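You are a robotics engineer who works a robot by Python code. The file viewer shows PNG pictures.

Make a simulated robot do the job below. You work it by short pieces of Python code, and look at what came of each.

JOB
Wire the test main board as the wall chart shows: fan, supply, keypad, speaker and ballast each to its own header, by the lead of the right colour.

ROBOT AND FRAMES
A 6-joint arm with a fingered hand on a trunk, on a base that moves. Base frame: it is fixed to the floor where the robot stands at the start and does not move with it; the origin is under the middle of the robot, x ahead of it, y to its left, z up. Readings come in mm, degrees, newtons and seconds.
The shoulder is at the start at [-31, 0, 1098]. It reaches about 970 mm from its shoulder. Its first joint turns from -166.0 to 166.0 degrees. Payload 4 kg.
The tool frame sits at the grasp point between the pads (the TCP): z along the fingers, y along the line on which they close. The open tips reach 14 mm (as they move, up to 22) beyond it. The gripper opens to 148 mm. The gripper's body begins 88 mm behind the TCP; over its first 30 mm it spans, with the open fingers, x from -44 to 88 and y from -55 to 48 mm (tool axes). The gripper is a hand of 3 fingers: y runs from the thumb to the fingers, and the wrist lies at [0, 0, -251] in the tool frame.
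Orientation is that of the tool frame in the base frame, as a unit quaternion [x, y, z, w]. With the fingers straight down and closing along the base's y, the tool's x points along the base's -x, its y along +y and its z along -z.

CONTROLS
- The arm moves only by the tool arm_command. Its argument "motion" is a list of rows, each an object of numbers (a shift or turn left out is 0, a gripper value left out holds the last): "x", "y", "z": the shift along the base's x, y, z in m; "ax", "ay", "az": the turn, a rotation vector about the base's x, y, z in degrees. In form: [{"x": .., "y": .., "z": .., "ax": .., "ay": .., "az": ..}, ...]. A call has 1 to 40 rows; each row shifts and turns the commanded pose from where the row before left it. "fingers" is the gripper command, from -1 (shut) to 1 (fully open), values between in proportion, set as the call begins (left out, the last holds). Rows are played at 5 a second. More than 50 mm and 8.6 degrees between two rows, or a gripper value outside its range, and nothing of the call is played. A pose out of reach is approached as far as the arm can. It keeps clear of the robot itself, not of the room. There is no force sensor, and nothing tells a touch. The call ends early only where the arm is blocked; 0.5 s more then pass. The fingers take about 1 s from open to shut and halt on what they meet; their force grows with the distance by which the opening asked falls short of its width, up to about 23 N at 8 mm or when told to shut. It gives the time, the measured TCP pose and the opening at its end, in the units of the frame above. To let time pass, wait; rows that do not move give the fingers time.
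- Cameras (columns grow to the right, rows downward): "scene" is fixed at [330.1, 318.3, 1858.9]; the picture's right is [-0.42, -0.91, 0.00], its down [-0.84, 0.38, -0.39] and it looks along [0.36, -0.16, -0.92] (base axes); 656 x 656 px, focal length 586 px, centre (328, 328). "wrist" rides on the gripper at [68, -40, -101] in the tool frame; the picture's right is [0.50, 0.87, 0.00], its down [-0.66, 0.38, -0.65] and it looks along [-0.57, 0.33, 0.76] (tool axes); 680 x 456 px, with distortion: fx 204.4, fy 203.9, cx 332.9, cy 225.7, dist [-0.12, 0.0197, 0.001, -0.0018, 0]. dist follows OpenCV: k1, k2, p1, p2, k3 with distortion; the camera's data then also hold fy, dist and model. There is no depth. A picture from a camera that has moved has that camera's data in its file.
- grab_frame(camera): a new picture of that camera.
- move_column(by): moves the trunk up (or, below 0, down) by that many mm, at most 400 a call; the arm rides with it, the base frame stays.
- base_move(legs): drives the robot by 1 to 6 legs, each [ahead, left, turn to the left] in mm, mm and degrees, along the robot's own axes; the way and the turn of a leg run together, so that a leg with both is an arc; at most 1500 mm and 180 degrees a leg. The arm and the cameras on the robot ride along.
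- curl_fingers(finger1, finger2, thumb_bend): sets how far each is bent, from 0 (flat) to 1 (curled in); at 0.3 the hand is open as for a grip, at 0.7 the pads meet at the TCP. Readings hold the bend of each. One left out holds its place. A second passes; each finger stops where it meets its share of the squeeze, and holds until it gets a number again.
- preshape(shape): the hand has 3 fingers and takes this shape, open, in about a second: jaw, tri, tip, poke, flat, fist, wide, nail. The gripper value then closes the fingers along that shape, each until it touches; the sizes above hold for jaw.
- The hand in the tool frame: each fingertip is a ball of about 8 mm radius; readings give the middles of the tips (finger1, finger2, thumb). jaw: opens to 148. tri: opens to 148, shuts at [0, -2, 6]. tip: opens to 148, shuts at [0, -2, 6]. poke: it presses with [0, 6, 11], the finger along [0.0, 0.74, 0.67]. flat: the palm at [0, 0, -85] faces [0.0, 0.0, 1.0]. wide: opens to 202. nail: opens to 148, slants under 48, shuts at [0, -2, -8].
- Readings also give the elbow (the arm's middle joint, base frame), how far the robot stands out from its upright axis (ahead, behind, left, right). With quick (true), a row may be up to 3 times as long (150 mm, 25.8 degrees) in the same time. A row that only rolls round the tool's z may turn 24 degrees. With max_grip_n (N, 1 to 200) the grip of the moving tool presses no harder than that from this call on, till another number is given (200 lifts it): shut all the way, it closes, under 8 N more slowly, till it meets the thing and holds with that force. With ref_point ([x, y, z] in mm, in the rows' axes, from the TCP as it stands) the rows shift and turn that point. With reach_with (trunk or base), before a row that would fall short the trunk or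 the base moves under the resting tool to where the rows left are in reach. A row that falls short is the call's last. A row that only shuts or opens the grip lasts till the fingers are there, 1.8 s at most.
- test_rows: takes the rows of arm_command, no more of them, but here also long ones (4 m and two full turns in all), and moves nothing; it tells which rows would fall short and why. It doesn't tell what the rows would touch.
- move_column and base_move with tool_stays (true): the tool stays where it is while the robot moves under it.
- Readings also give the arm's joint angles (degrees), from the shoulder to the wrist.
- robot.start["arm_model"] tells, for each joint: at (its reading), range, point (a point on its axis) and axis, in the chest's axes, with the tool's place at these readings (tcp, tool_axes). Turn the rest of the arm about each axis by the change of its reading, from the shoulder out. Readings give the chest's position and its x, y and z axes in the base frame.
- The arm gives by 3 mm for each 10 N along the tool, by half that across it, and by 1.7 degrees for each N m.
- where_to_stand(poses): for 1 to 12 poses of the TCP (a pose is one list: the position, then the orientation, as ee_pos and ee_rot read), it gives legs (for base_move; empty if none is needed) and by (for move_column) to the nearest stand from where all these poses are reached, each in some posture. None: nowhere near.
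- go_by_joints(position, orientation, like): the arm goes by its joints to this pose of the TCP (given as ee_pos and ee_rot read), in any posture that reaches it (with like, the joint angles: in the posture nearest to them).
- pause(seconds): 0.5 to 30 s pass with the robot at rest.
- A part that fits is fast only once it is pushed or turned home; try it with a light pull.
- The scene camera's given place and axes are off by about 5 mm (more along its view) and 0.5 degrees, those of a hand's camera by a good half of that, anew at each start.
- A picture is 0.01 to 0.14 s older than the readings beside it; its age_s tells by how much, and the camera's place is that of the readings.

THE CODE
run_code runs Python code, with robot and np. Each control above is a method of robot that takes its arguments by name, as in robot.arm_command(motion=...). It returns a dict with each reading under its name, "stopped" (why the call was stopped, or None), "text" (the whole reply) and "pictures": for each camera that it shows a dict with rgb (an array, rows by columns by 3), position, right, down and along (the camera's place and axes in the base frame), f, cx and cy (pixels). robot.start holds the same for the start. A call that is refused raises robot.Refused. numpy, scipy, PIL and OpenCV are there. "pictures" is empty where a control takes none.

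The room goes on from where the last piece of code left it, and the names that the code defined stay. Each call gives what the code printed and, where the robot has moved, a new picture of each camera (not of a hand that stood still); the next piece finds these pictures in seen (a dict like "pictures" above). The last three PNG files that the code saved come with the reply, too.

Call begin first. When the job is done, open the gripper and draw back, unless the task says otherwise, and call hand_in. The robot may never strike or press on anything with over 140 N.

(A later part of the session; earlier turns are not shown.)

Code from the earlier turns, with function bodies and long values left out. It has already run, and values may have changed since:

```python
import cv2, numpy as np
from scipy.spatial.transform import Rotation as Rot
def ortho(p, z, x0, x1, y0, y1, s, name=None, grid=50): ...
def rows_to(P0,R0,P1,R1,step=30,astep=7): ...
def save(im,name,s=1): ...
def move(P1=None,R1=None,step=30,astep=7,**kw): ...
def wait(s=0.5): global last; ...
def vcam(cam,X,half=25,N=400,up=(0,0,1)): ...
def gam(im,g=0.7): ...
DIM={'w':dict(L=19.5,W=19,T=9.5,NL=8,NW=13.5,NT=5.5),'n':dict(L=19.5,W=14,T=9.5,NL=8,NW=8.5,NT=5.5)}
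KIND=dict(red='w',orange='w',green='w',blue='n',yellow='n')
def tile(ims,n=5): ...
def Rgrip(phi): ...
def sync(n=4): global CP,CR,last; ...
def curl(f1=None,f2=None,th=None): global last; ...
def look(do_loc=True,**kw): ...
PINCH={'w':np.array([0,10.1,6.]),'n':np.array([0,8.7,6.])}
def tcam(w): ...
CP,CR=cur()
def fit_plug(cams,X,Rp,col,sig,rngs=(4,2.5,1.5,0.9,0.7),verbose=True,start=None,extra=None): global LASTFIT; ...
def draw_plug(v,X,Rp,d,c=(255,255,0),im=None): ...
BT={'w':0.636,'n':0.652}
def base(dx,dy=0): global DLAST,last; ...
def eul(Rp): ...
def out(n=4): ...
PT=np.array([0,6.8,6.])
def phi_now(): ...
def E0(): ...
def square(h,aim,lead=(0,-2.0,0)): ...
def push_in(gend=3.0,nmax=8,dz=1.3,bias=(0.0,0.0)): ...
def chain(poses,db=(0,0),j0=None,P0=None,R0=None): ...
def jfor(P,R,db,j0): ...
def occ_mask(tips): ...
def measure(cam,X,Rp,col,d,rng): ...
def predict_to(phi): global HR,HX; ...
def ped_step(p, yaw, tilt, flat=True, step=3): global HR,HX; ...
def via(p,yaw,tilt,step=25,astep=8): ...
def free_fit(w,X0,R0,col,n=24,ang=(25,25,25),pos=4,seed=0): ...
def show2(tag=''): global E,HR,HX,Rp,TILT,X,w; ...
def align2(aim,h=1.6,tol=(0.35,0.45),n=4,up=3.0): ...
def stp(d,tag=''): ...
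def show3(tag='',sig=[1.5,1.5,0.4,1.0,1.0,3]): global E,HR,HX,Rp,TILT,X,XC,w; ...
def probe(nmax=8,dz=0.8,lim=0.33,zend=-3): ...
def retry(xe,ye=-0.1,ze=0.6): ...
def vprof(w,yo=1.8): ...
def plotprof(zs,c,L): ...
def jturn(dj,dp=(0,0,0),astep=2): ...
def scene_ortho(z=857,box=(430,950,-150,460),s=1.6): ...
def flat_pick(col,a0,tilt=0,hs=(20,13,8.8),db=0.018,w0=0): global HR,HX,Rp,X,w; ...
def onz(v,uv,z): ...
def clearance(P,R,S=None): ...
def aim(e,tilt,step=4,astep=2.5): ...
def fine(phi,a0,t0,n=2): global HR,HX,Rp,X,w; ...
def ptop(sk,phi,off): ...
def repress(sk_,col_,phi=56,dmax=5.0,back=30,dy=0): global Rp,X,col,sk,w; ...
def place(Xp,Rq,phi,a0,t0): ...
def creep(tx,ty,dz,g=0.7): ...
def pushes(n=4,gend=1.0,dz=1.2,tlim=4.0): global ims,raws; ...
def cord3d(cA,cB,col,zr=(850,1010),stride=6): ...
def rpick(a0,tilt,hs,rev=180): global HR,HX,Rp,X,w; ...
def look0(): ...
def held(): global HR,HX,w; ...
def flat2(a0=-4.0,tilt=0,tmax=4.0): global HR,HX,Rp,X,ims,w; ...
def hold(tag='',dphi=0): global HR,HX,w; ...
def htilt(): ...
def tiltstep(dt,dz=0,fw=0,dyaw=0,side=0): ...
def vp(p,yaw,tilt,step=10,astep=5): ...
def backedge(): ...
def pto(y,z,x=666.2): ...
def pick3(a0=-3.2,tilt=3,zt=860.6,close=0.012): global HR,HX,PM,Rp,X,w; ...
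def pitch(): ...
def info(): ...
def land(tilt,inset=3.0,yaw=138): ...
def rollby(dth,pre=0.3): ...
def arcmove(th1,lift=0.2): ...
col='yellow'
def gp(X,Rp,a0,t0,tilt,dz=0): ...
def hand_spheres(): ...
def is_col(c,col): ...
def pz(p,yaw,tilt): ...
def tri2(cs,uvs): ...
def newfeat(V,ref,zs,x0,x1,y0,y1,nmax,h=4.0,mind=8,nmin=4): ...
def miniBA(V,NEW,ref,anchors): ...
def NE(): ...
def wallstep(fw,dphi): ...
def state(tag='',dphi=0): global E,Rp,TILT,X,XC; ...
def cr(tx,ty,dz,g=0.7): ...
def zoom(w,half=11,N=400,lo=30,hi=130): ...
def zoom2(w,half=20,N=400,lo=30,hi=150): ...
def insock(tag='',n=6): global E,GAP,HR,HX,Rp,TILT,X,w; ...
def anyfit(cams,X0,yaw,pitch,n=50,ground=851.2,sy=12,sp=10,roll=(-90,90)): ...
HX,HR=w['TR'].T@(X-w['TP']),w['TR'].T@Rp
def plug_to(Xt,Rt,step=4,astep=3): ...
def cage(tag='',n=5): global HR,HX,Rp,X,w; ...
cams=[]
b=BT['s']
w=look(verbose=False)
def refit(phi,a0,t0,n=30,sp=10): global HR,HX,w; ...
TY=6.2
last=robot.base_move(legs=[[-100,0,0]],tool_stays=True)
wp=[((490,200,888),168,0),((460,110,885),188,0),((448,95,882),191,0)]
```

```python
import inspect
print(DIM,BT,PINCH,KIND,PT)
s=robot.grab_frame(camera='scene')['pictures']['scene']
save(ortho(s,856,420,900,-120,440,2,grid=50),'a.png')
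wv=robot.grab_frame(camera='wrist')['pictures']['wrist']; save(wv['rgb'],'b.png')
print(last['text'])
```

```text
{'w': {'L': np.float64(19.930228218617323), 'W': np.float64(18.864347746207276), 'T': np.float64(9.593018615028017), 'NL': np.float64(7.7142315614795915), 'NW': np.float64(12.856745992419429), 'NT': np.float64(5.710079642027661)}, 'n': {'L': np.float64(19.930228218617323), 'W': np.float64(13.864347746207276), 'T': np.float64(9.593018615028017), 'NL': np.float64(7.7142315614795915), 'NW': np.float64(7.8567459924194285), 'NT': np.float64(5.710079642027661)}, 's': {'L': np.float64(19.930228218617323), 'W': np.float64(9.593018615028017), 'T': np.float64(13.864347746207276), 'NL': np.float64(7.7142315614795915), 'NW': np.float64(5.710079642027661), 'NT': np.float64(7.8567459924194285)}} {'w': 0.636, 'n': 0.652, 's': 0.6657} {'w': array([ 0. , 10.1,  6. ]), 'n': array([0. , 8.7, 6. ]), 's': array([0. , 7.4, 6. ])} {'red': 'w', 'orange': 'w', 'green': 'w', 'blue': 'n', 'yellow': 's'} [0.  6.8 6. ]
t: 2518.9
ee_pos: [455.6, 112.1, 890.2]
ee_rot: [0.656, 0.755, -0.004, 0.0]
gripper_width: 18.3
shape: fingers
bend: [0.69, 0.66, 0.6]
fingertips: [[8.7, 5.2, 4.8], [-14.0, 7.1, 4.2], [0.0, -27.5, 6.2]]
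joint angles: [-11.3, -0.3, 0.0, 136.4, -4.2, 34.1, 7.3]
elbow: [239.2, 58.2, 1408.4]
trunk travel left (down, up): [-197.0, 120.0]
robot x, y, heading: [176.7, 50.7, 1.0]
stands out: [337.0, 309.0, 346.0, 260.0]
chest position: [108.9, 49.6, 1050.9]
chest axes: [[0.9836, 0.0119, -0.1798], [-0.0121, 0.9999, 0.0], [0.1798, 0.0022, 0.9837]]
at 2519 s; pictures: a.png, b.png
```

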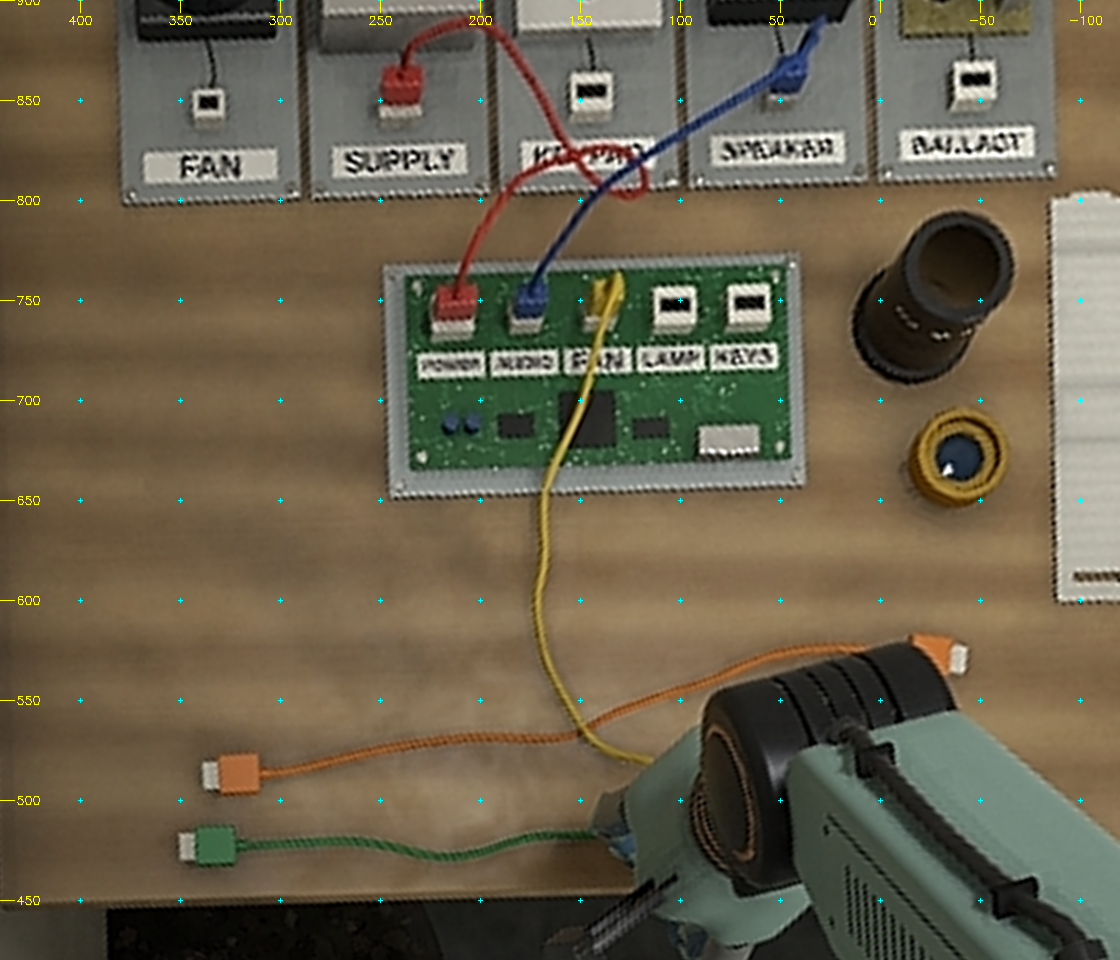

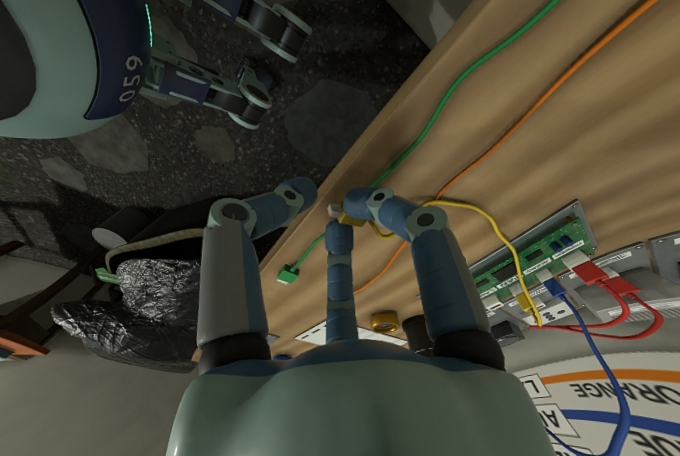

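```python
ims=[];raws=[]
hold('now')
print(CP,eul(CR@Rgrip(0)))
P,R=pz((405,140,868),183,0)
print(robot.test_rows(motion=rows_to(CP,CR,P,R,30,7))['text'][:600])
last=robot.base_move(legs=[[-55,0,0]],tool_stays=True); print(last['robot x, y, heading'],last['stopped'],last['joint angles']); sync(2); wait()
hold('after'); out(2)
```

```text
now phi -16.3 pinch [6.1 0.3 4.2] inl 59 X [464.6 111.  877.9] [-169.   -16.3    1.5] d [0. 0. 0.] 0 [0.69, 0.66, 0.6]
[453.5  111.71 889.5 ] [-172.    0.    0.]
every row is in reach
fingertips at the last pose, as now bent (base frame): [[405.0, 151.0, 868.0], [408.0, 128.0, 868.0], [373.0, 140.0, 867.0]]
[122.9, 48.3, 0.7] None [-9.4, 5.9, 0.0, 127.0, -2.6, 37.0, 4.0]
sync [455.3 112.  890.9] [0.6 0.6 0.5]
after phi -16.7 pinch [5.8 0.5 3.9] inl 58 X [466.1 111.4 879.6] [-169.4  -16.7    2.3] d [0. 0. 0.] 0 [0.69, 0.66, 0.6]
at 2523 s; pictures: scene, wrist, a.png
```

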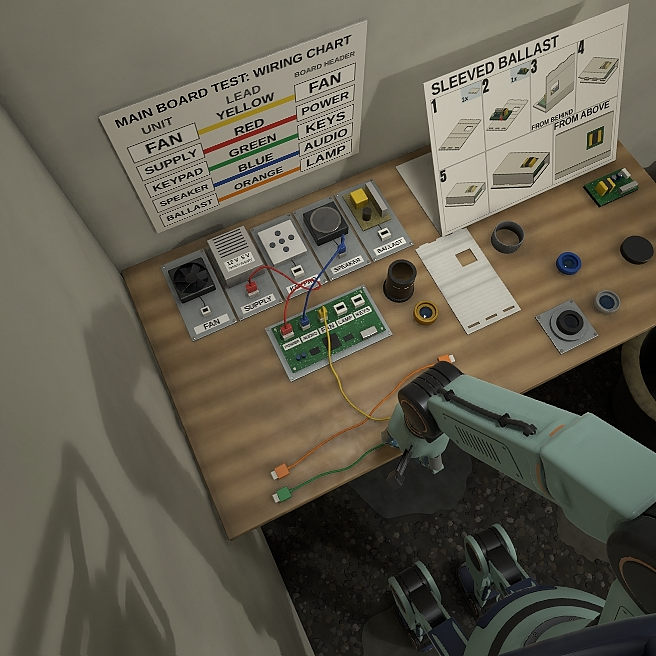

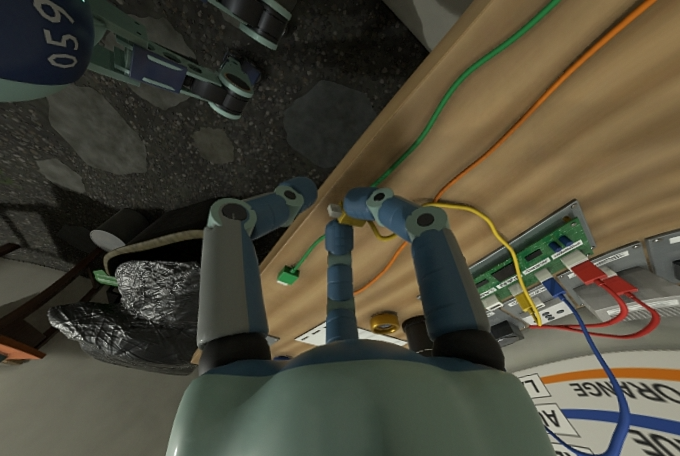

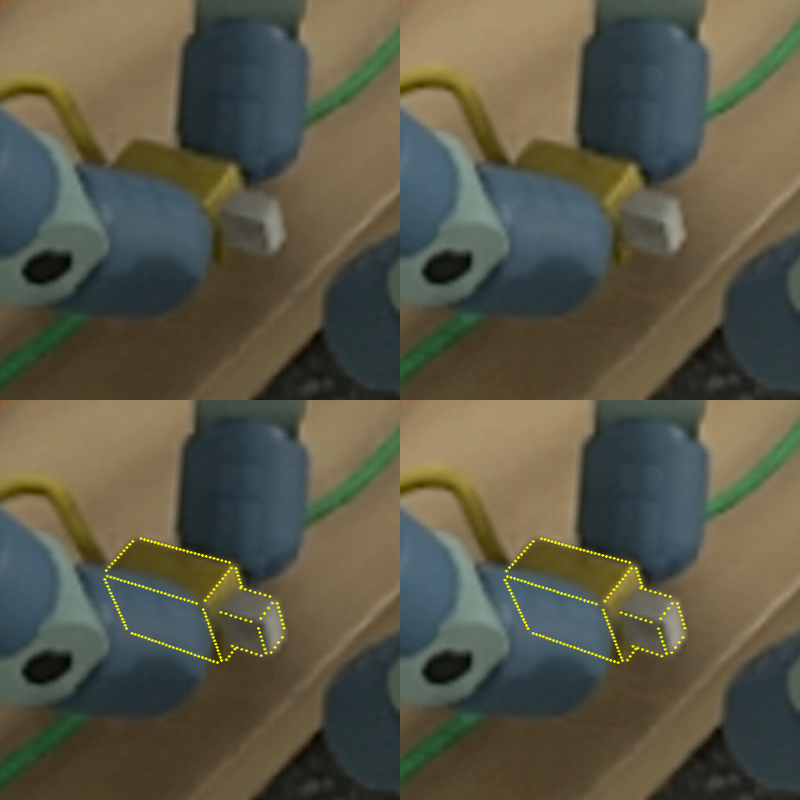

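```python
ims=[];raws=[];Wv=[]
for p in [(450,128,880),(438,136,876),(428,138,874)]:
    vp(p,184,-5,step=4,astep=2); wait(); hold(str(p)); Wv.append(w['rgb'][100:380,280:620].copy())
out(3); save(tile(Wv,3),'b.png',1.5)
save(scene_ortho(856,(380,800,-50,350),2),'c.png')
```

```text
(450, 128, 880) phi -17.3 pinch [6.  0.4 4.1] inl 54 X [455.1 128.8 873.3] [-173.2  -12.2    1.7] d [0. 0. 0.] 0 [0.69, 0.66, 0.6]
(438, 136, 876) phi -15.1 pinch [6.1 0.5 3.9] inl 43 X [443.3 137.3 869.7] [-170.8  -10.     0.7] d [0. 0. 0.] 0 [0.69, 0.66, 0.6]
(428, 138, 874) phi -16.7 pinch [6.  0.3 4.2] inl 53 X [433.1 139.  867.3] [-172.8  -11.7   -1.1] d [0. 0. 0.] 0 [0.69, 0.66, 0.6]
at 2529 s; pictures: scene, wrist, a.png, b.png, c.png
```

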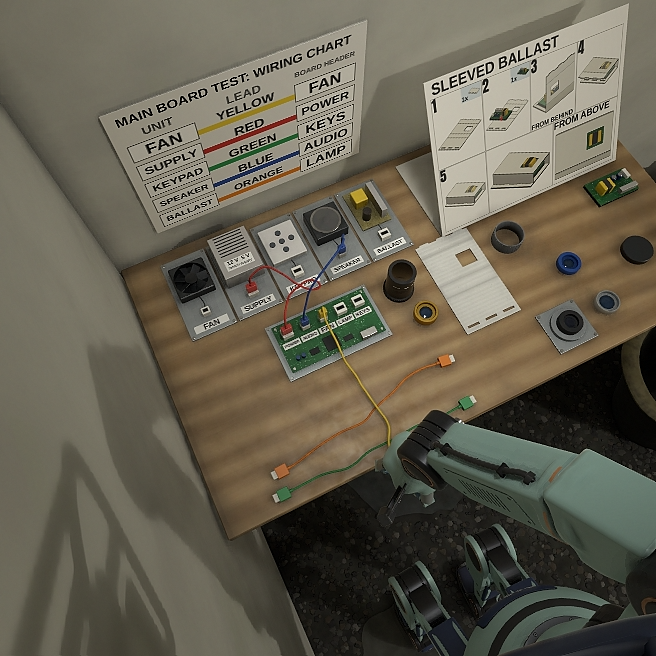

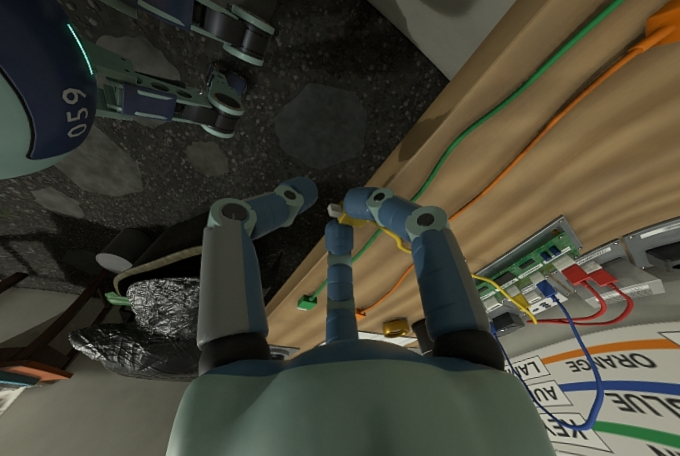

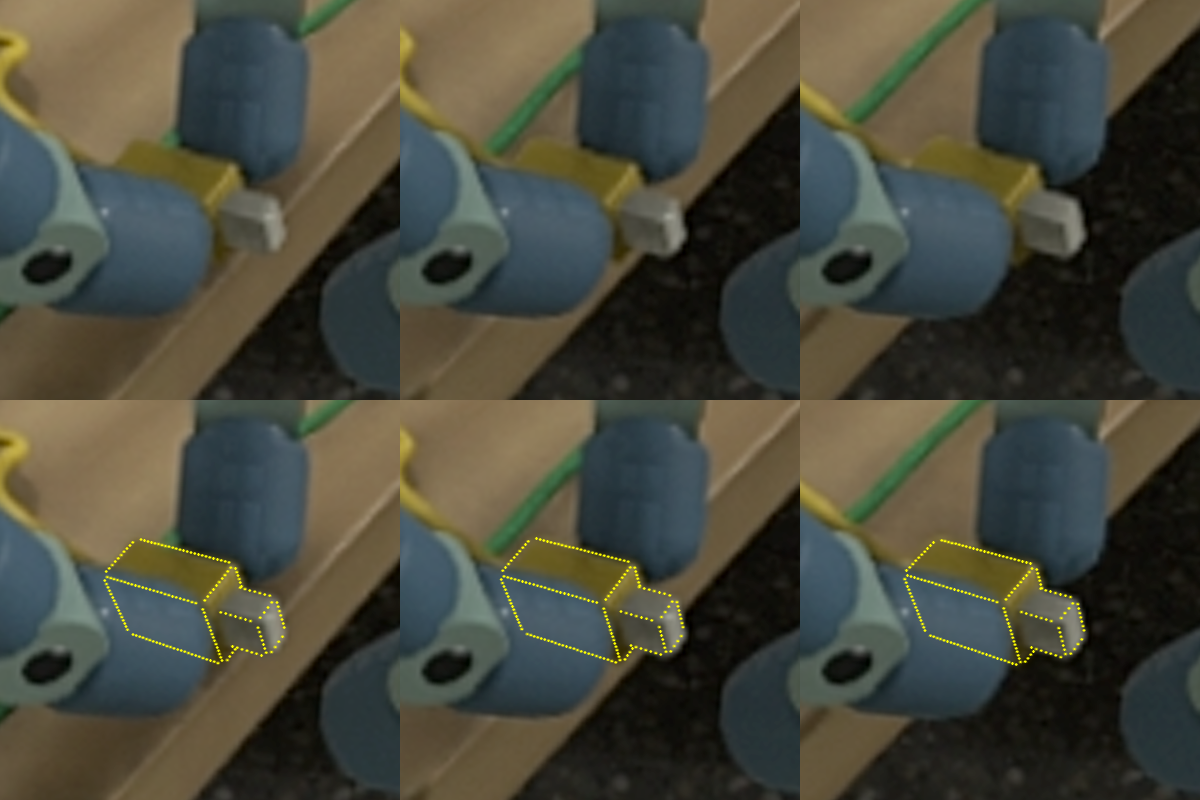

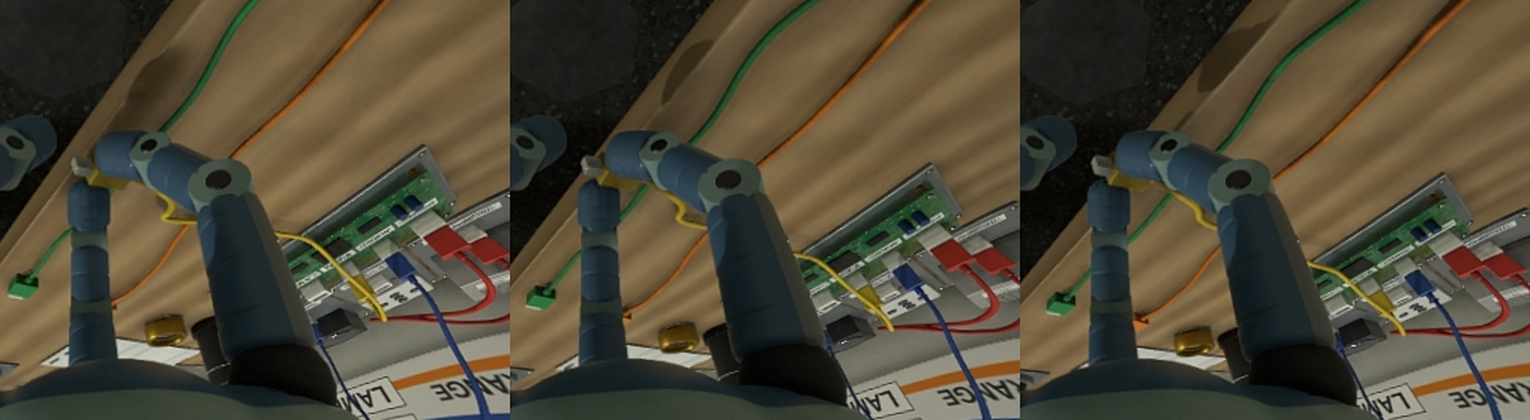

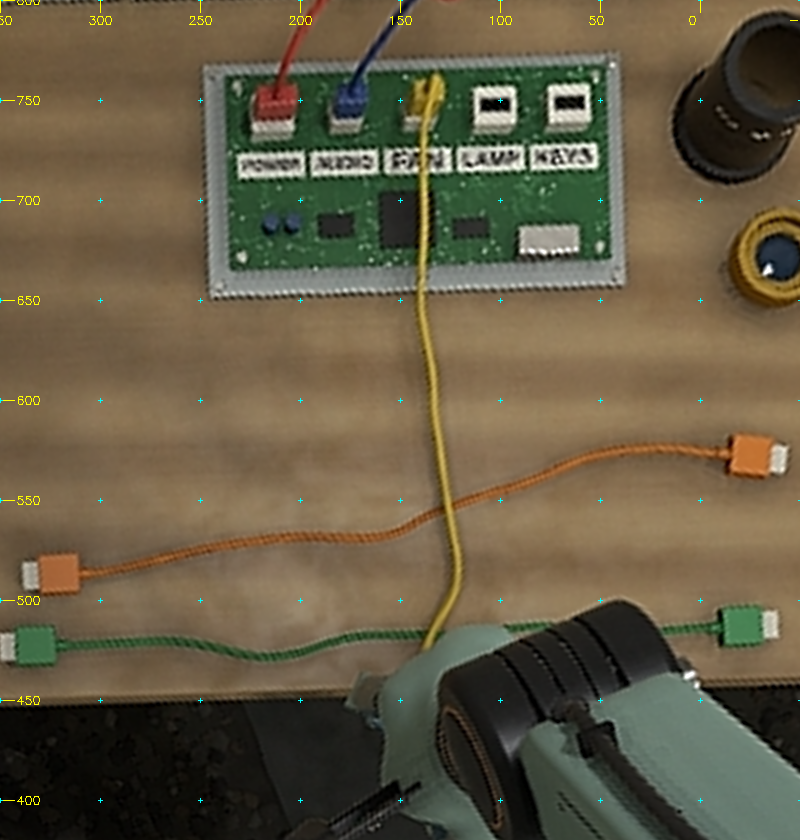

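```python
ims=[];raws=[];Wv=[];Cs=[]
for p in [(421,139,873),(415,140,872),(410,140,871)]:
    vp(p,183,-8,step=2,astep=2); wait(); hold(str(p)); v=vcam(w['cam'],[680,150,890],70,500); Wv.append(gam(v['rgb'],0.8)); Cs.append(w['cam'])
    m=np.array([np.mean([t[0] for t in last['fingertips'][:2]]),TY,5.9])
    if ((m-HX)@HR)[0]>7.3: break
out(3); save(tile(Wv,3),'b.png',1)
save(scene_ortho(856,(380,800,-50,350),2),'c.png')
```

```text
(421, 139, 873) phi -14.1 pinch [5.8 0.5 3.6] inl 45 X [426.5 140.1 867.5] [-174.1   -6.1   -1.1] d [0. 0. 0.] 0 [0.69, 0.66, 0.6]
(415, 140, 872) phi -13.8 pinch [6.  0.4 3.8] inl 47 X [420.7 140.9 866.3] [-175.2   -5.8   -0.8] d [0. 0. 0.] 0 [0.69, 0.66, 0.6]
(410, 140, 871) phi -12.0 pinch [5.9 0.6 3.5] inl 45 X [415.8 141.1 865.7] [-174.8   -4.    -0.1] d [0. 0. 0.] 0 [0.69, 0.66, 0.6]
at 2534 s; pictures: scene, wrist, a.png, b.png, c.png
```

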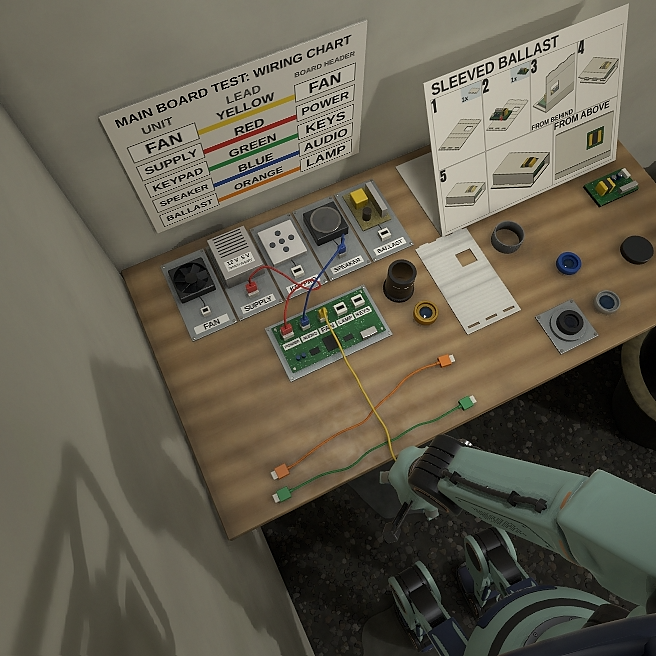

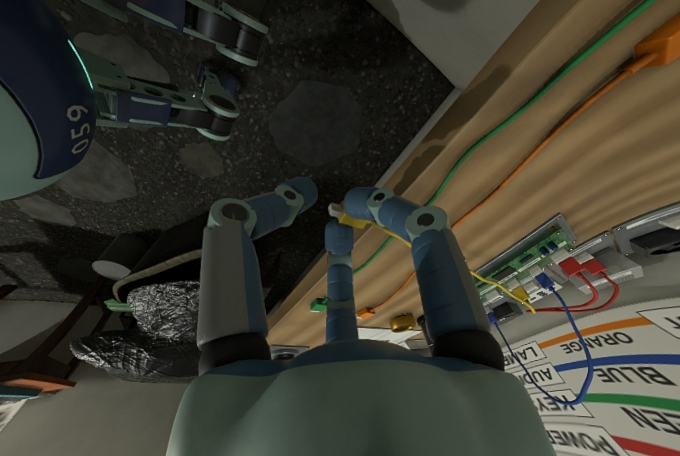

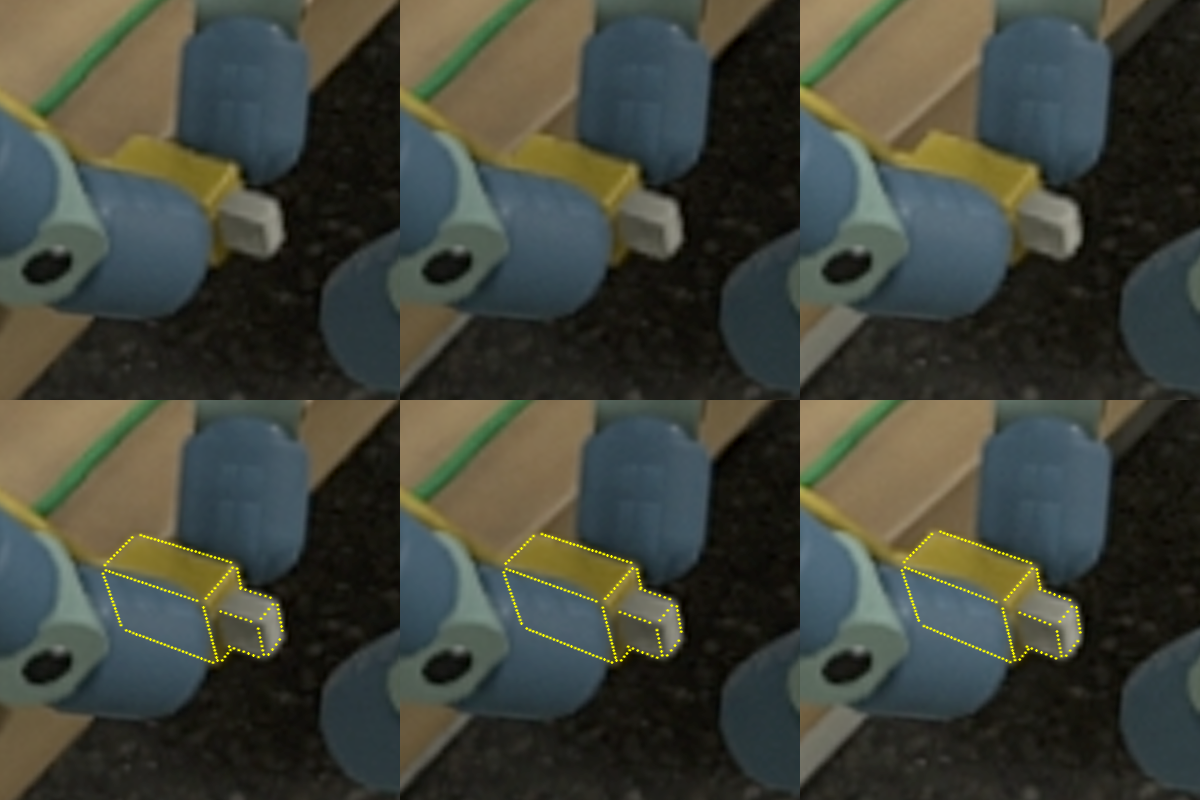

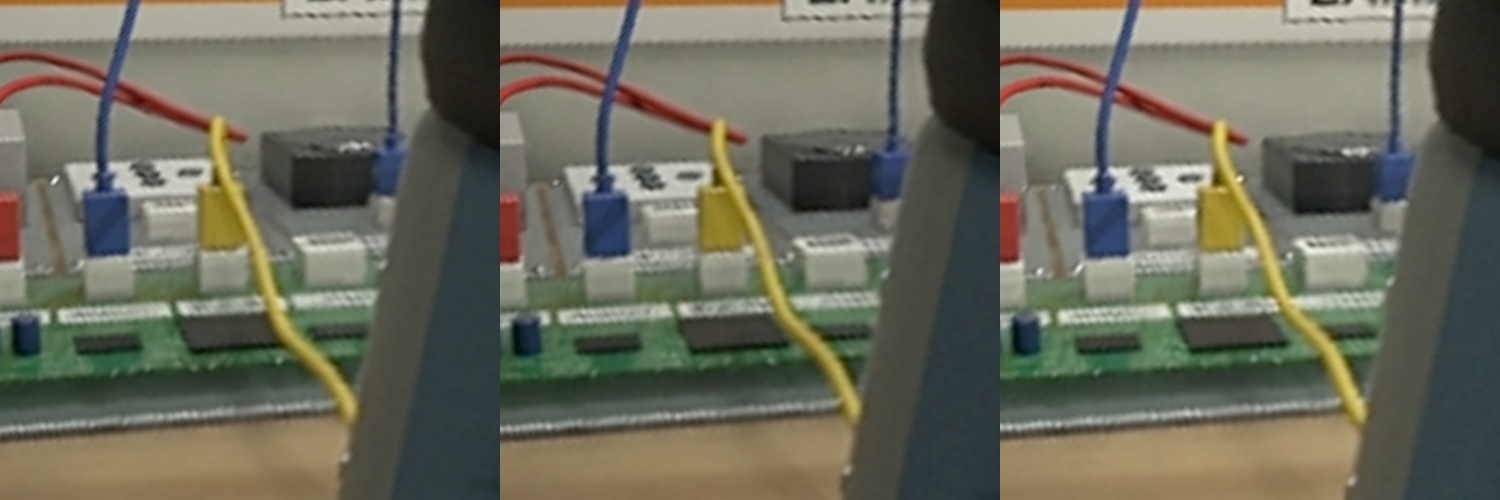

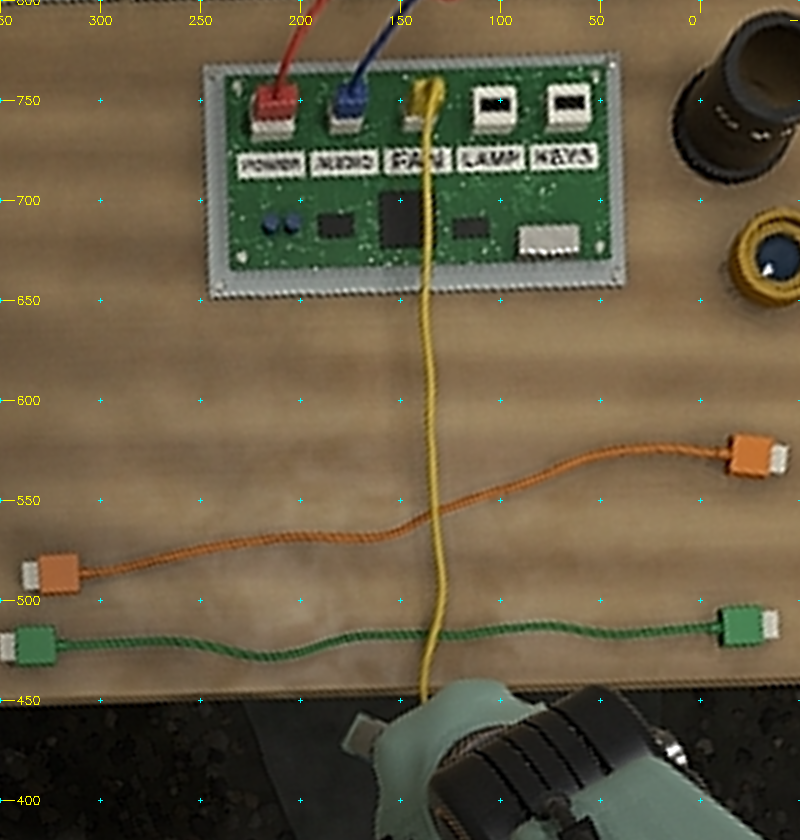

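```python
ims=[];raws=[];Wv=[];Cs=[]
for p in [(406,140,870),(408,140,862),(410,140,854)]:
    vp(p,183,-12,step=2,astep=2); wait(); hold(str(p)); v=vcam(w['cam'],[680,150,890],70,500); Wv.append(gam(v['rgb'],0.8)); Cs.append(w['cam'])
    m=np.array([np.mean([t[0] for t in last['fingertips'][:2]]),TY,5.9])
    if ((m-HX)@HR)[0]>7.6: break
out(3); save(tile(Wv,3),'b.png',1)
v=vcam(w['cam'],[440,140,855],60,700); save(gam(v['rgb'],0.8),'c.png')
```

```text
(406, 140, 870) phi -7.9 pinch [6.  0.2 4.3] inl 52 X [412.6 140.8 864.8] [-173.2    4.1    1.8] d [0. 0. 0.] 0 [0.69, 0.66, 0.6]
(408, 140, 862) phi -7.4 pinch [6.1 0.1 4.5] inl 53 X [414.7 140.7 856.7] [-173.     4.6    2.3] d [0. 0. 0.] 0 [0.69, 0.66, 0.6]
(410, 140, 854) phi -7.9 pinch [6.1 0.1 4.5] inl 46 X [416.7 140.6 848.5] [-173.1    4.1    2.6] d [0. 0. 0.] 0 [0.69, 0.66, 0.6]
at 2539 s; pictures: scene, wrist, a.png, b.png, c.png
```

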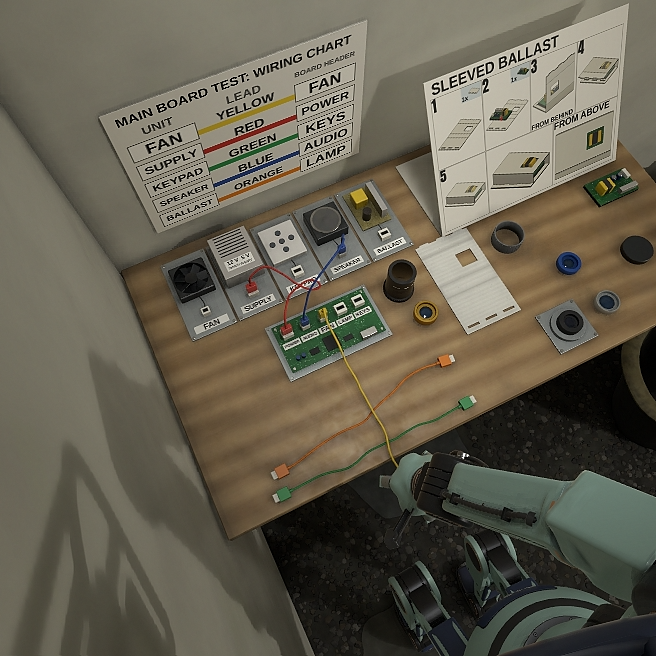

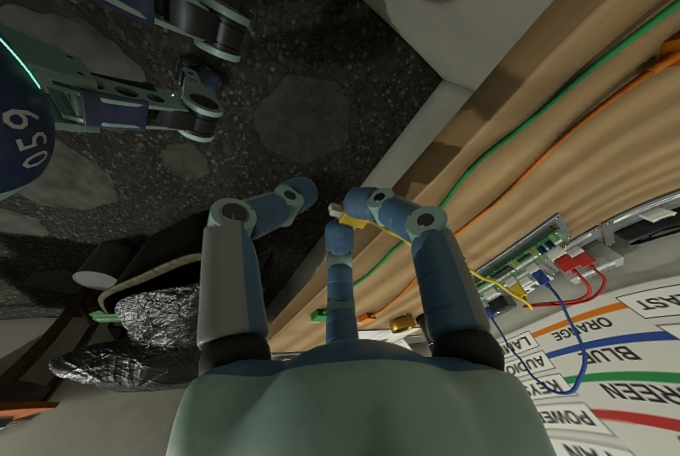

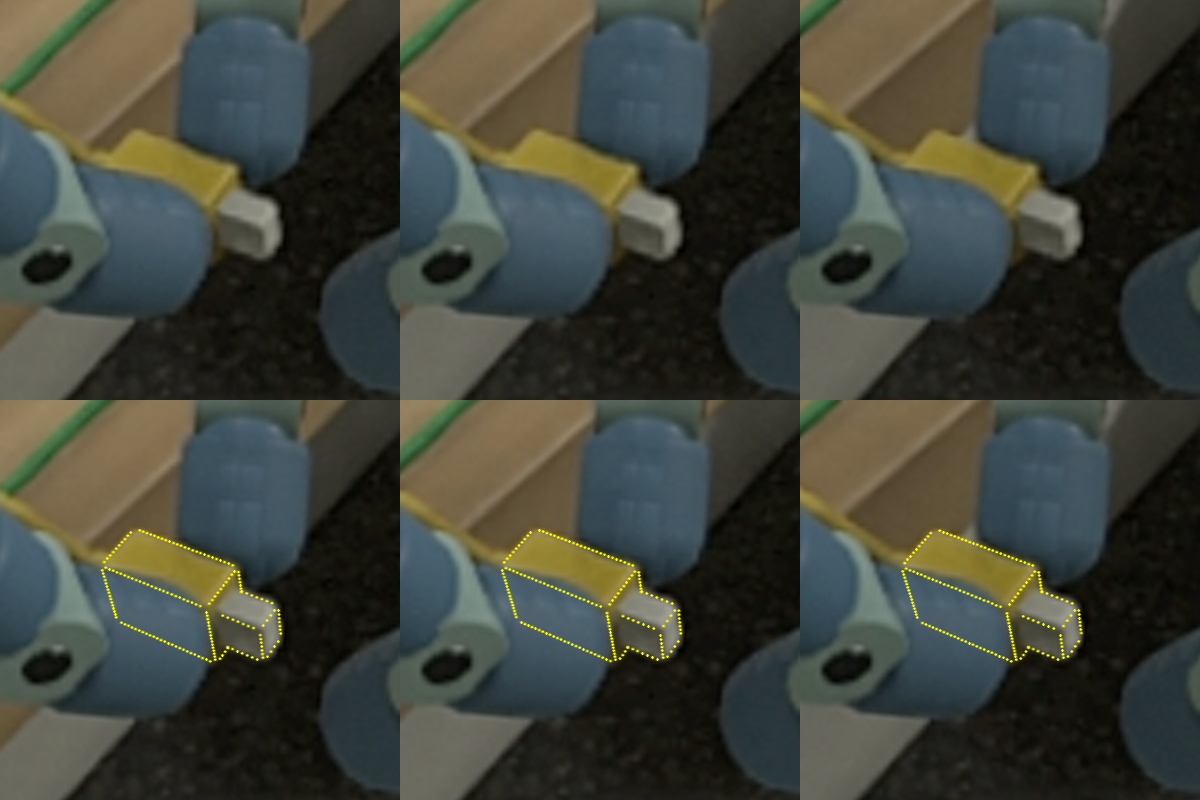

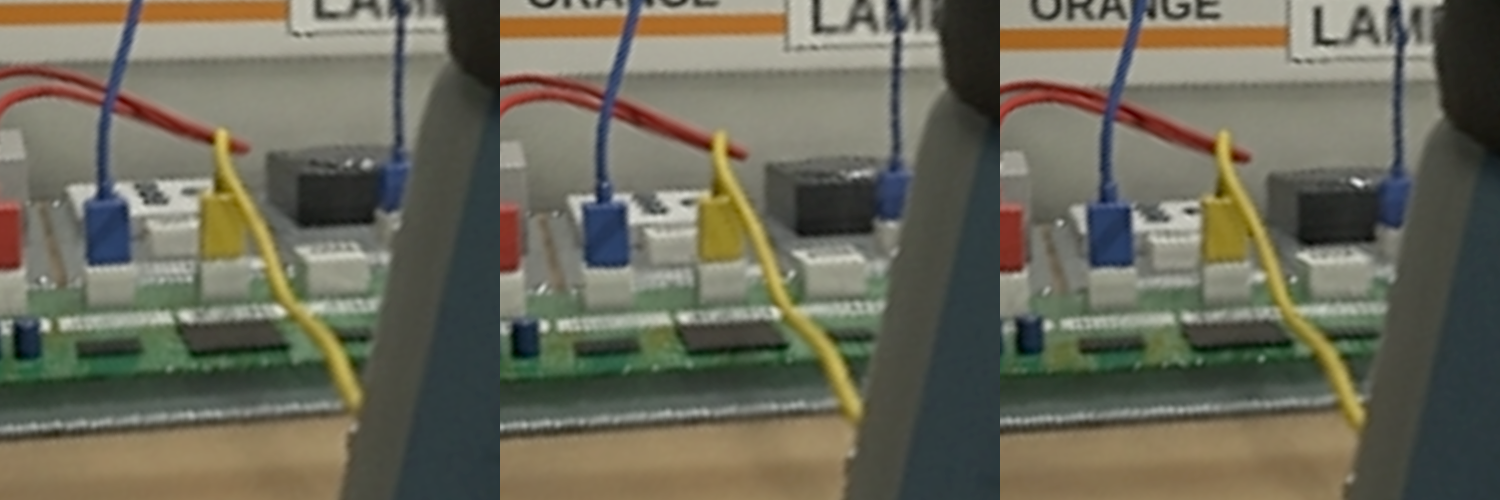

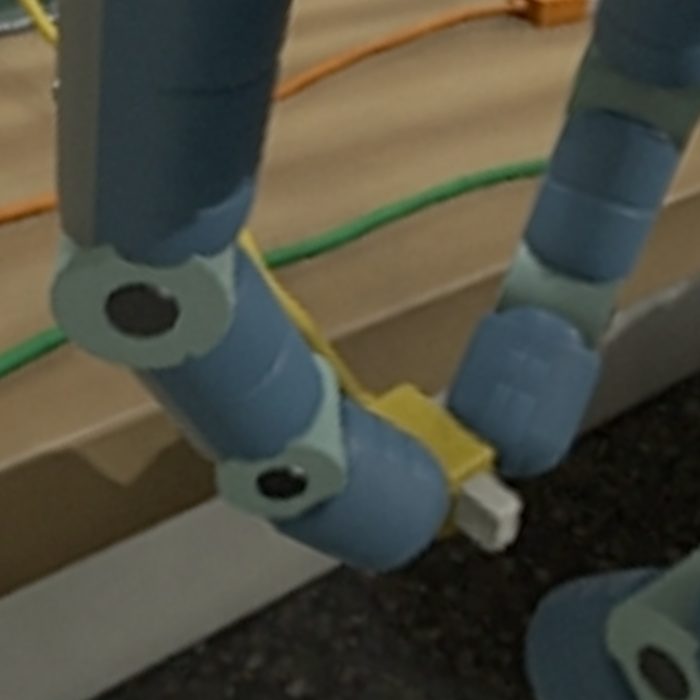

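```python
Wv=[]
vp((413,140,853),183,-12,step=2,astep=2)
for bb in (b-0.002,b-0.02,0.6):
    curl(bb,bb,0.6); wait(); w=look0(); v=vcam(w['cam'],[430,140,850],45,500); Wv.append(gam(v['rgb'],0.8))
wait(2); w=look0(); v=vcam(w['cam'],[430,140,850],45,500); Wv.append(gam(v['rgb'],0.8)); camA=w['cam']
save(tile(Wv,2),'a.png')
```

```text
at 2546 s; pictures: scene, wrist, a.png
```

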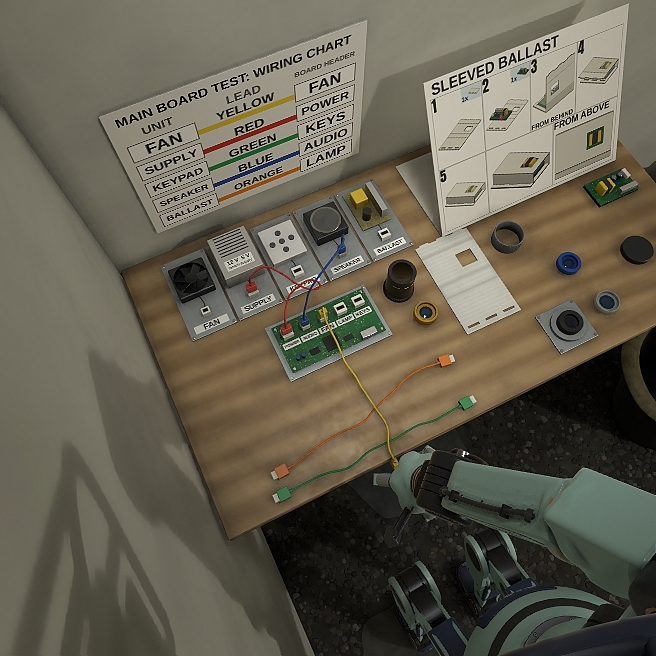

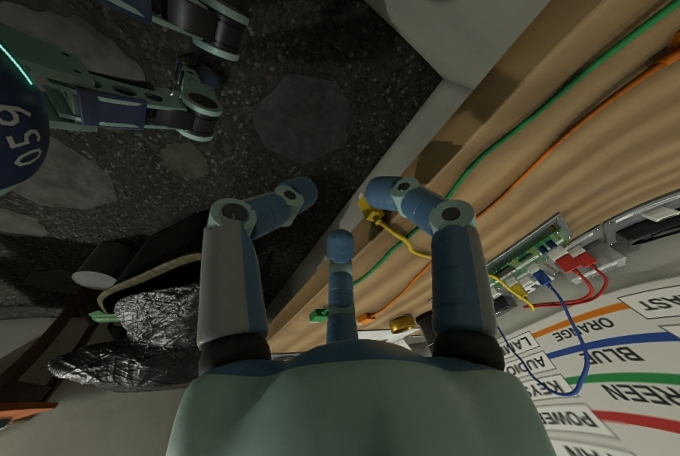

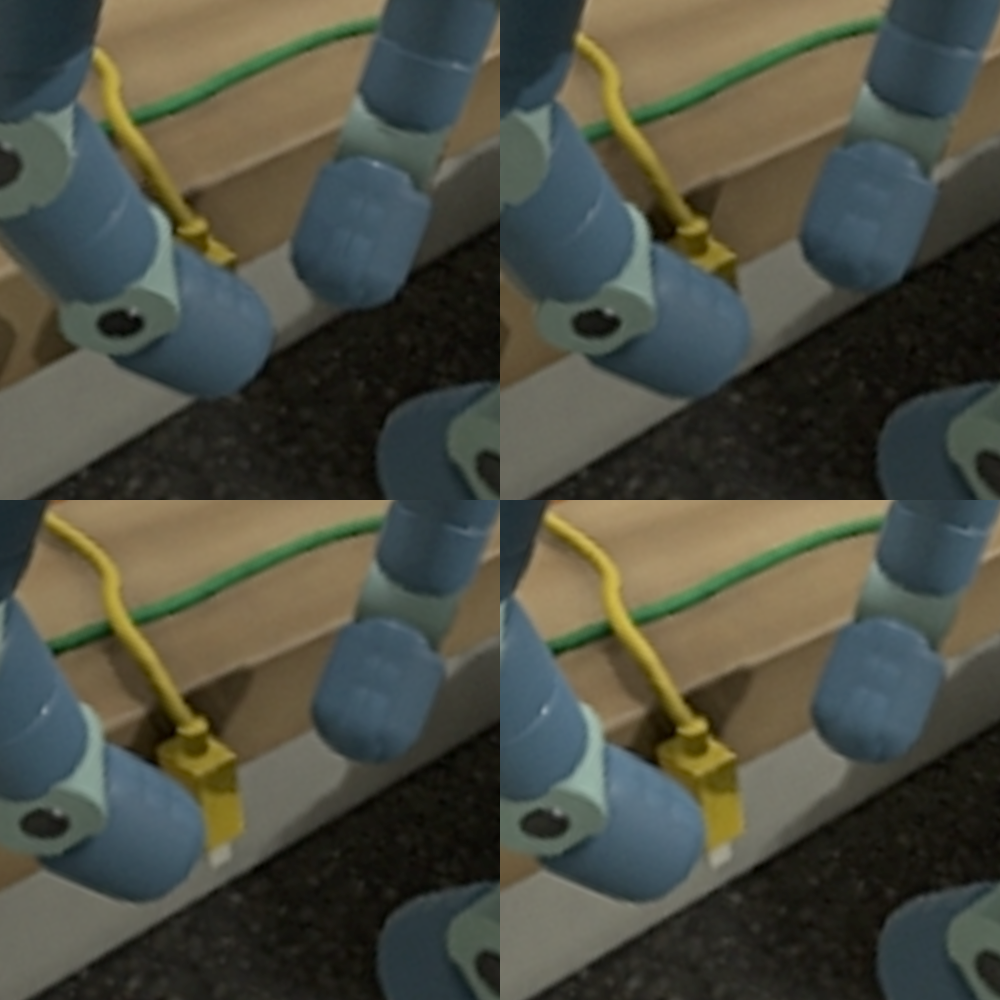

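```python
move(CP+[-25,0,15],step=6)
last=robot.base_move(legs=[[-110,0,0]],tool_stays=True); print(last['robot x, y, heading'],last['stopped'],last['joint angles']); sync(3)
PP=np.array([0,8.2,5.9]); cams=[];Wv=[]
for p,yw,tl in [((395,140,850),183,-25),((395,100,845),200,-35),((392,170,850),150,-25)]:
    P,R=pz(p,yw,tl); t=robot.test_rows(motion=rows_to(CP,CR,P,R,30,7))['text']; print(t[:80])
    vp(p,yw,tl); wait(); w=look0(); cams.append(w['cam']); v=vcam(w['cam'],[438,140,838],40,500); Wv.append(gam(v['rgb'],0.7)); print(last['joint angles'])
save(tile(Wv,3),'a.png')
```

```text
Traceback (most recent call last):
  File "code456", line 1, in <module>
    move(CP+[-25,0,15],step=6)
    ~~~~^^^^^^^^^^^^^^^^^^^^^^
  File "code12", line 20, in move
    r=cmd(rows_to(CP,CR,P1,R1,step,astep),**kw)
  File "code63", line 28, in cmd
    return _cmd0(rows,test,**kw)
  File "code36", line 10, in cmd
    if 'every row is in reach' not in t: raise RuntimeError(t)
                                         ^^^^^^^^^^^^^^^^^^^^^
RuntimeError: would fall short: row 4 (row 4: joint 3 at its end (1 is at the shoulder); short by 6.0 mm and 0.0 degrees; the last pose is in reach with the trunk moved by -50.0 mm; with reach_with the robot looks for a place from which the rows are in reach)
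fingertips at the last pose, as now bent (base frame): [[394.0, 166.0, 868.0], [396.0, 120.0, 868.0], [356.0, 141.0, 859.0]]
at 2546 s; pictures: scene, wrist
```

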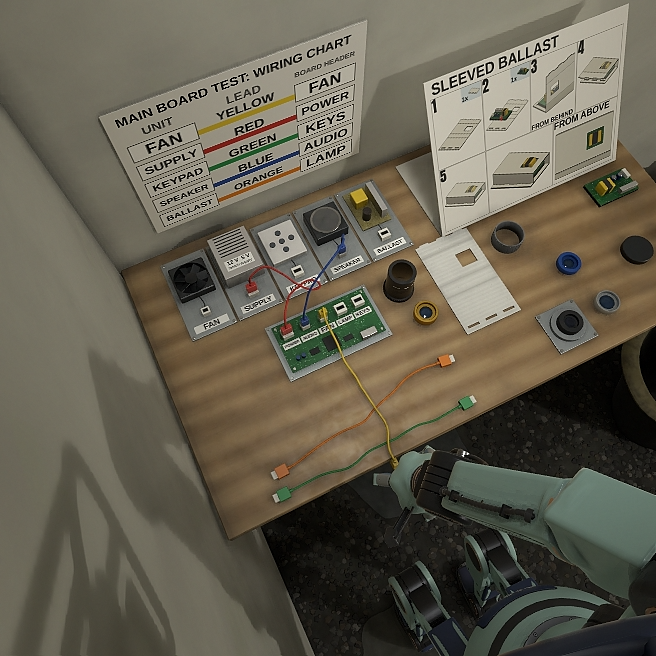

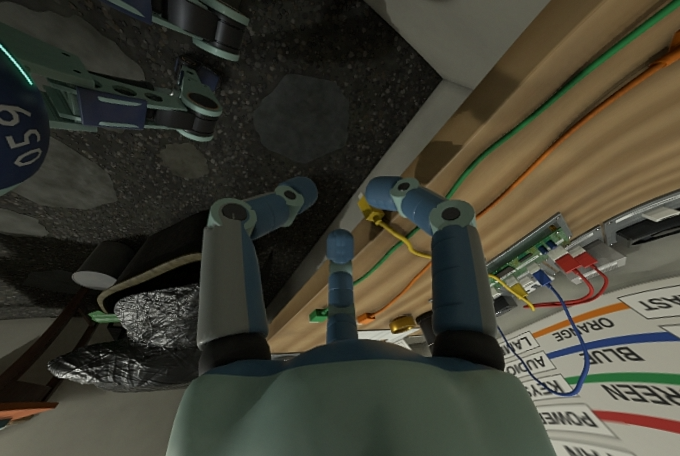

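```python
base(-120)
last=robot.move_column(by=-70); sync(3); print(last['chest position'],last['joint angles'])
PP=np.array([0,8.2,5.9]); cams=[];Wv=[]
vp((350,140,850),183,-15)
for p,yw,tl in [((395,140,850),183,-22),((395,100,845),200,-25),((392,170,850),150,-22)]:
    P,R=pz(p,yw,tl); t=robot.test_rows(motion=rows_to(CP,CR,P,R,30,7))['text']; print(t[:180])
    if 'every row' not in t: continue
    vp(p,yw,tl); wait(); w=look0(); cams.append(w['cam']); v=vcam(w['cam'],[438,140,838],40,500); Wv.append(gam(v['rgb'],0.7)); print(last['joint angles'])
save(tile(Wv,3),'a.png')
```

```text
[1.6, 50.9, 0.7] None
sync [289.1 141.7 855.9] [0.4 0.7 0.8]
sync [290.  142.6 785.7] [0.7 0.5 0.4]
[-61.0, 47.1, 984.2] [-18.7, 1.3, 0.0, 145.2, -32.5, 12.6, 46.9]
every row is in reach
fingertips at the last pose, as now bent (base frame): [[397.0, 163.0, 851.0], [400.0, 117.0, 851.0], [362.0, 138.0, 836.0]]
[-15.3, -1.7, 0.0, 134.4, -27.8, 16.1, 37.7]
every row is in reach
fingertips at the last pose, as now bent (base frame): [[390.0, 123.0, 847.0], [406.0, 79.0, 847.0], [364.0, 89.0, 830.0]]
[-1.3, -2.3, 0.0, 137.6, 39.4, 11.7, -55.4]
every row is in reach
fingertips at the last pose, as now bent (base frame): [[406.0, 187.0, 852.0], [383.0, 147.0, 852.0], [363.0, 186.0, 837.0]]
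[-28.8, 4.2, 0.0, 127.1, -45.8, 34.9, 95.8]
at 2566 s; pictures: scene, wrist, a.png
```

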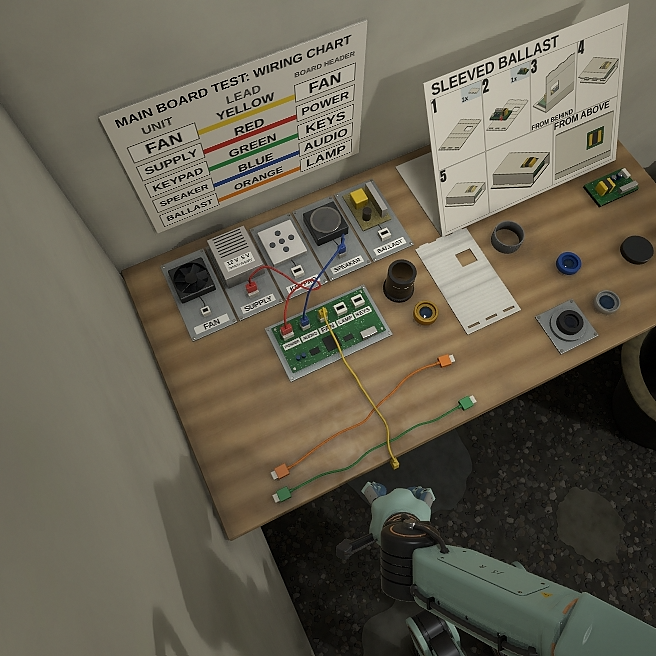

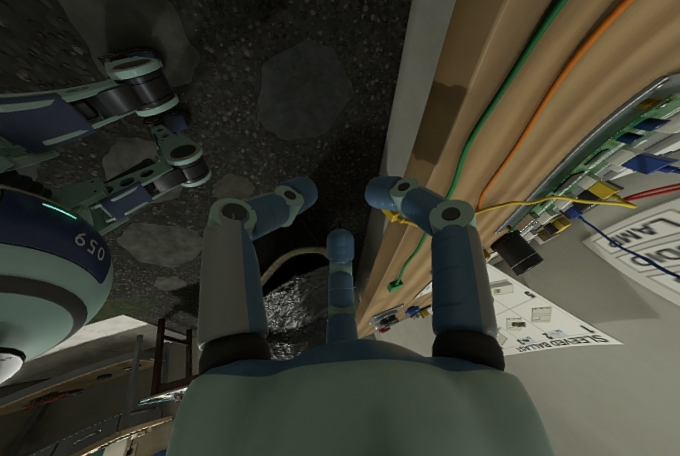

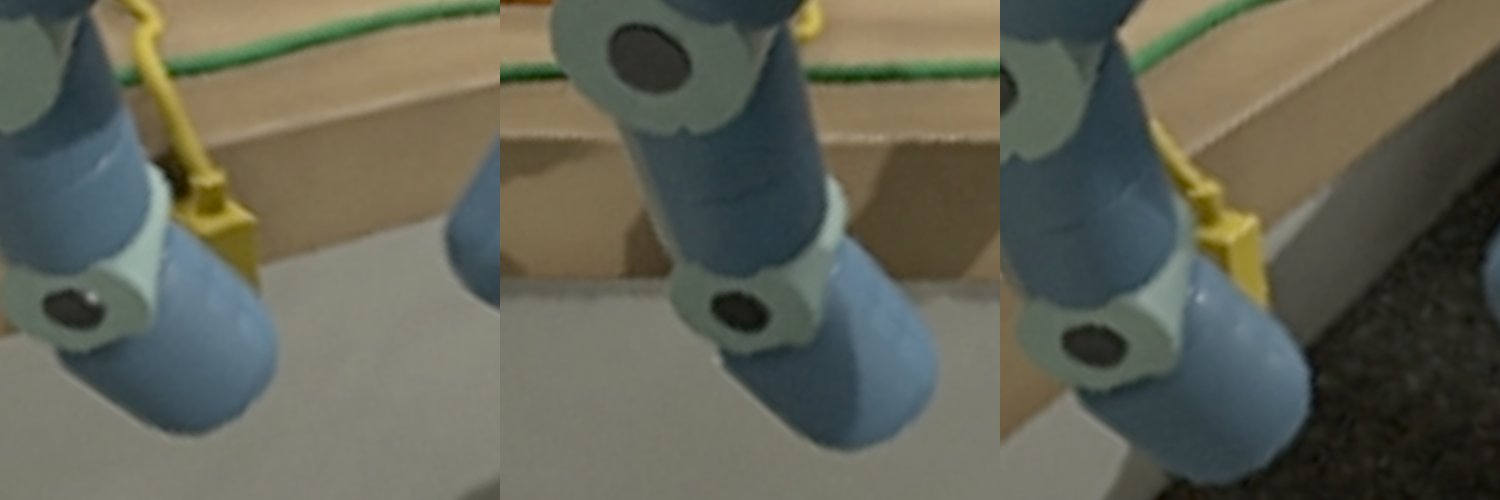

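```python
cams=[];Wv=[]
for p,yw,tl in [((405,192,858),150,-22),((405,165,862),183,-22),((418,152,868),190,-8)]:
    P,R=pz(p,yw,tl); t=robot.test_rows(motion=rows_to(CP,CR,P,R,30,7))['text']
    if 'every row' not in t: print(t); continue
    vp(p,yw,tl); wait(); w=look0(); cams.append(w['cam']); v=vcam(w['cam'],[438,140,838],40,500); Wv.append(gam(v['rgb'],0.7)); print(last['joint angles'])
save(tile(Wv,3),'a.png')
```

```text
[-30.8, 6.0, 0.0, 122.7, -43.5, 37.8, 94.6]
[-19.1, -1.3, 0.0, 131.1, -29.3, 19.9, 42.0]
[-13.7, 4.1, 0.0, 117.5, -5.6, 39.0, 8.1]
at 2571 s; pictures: scene, wrist, a.png
```

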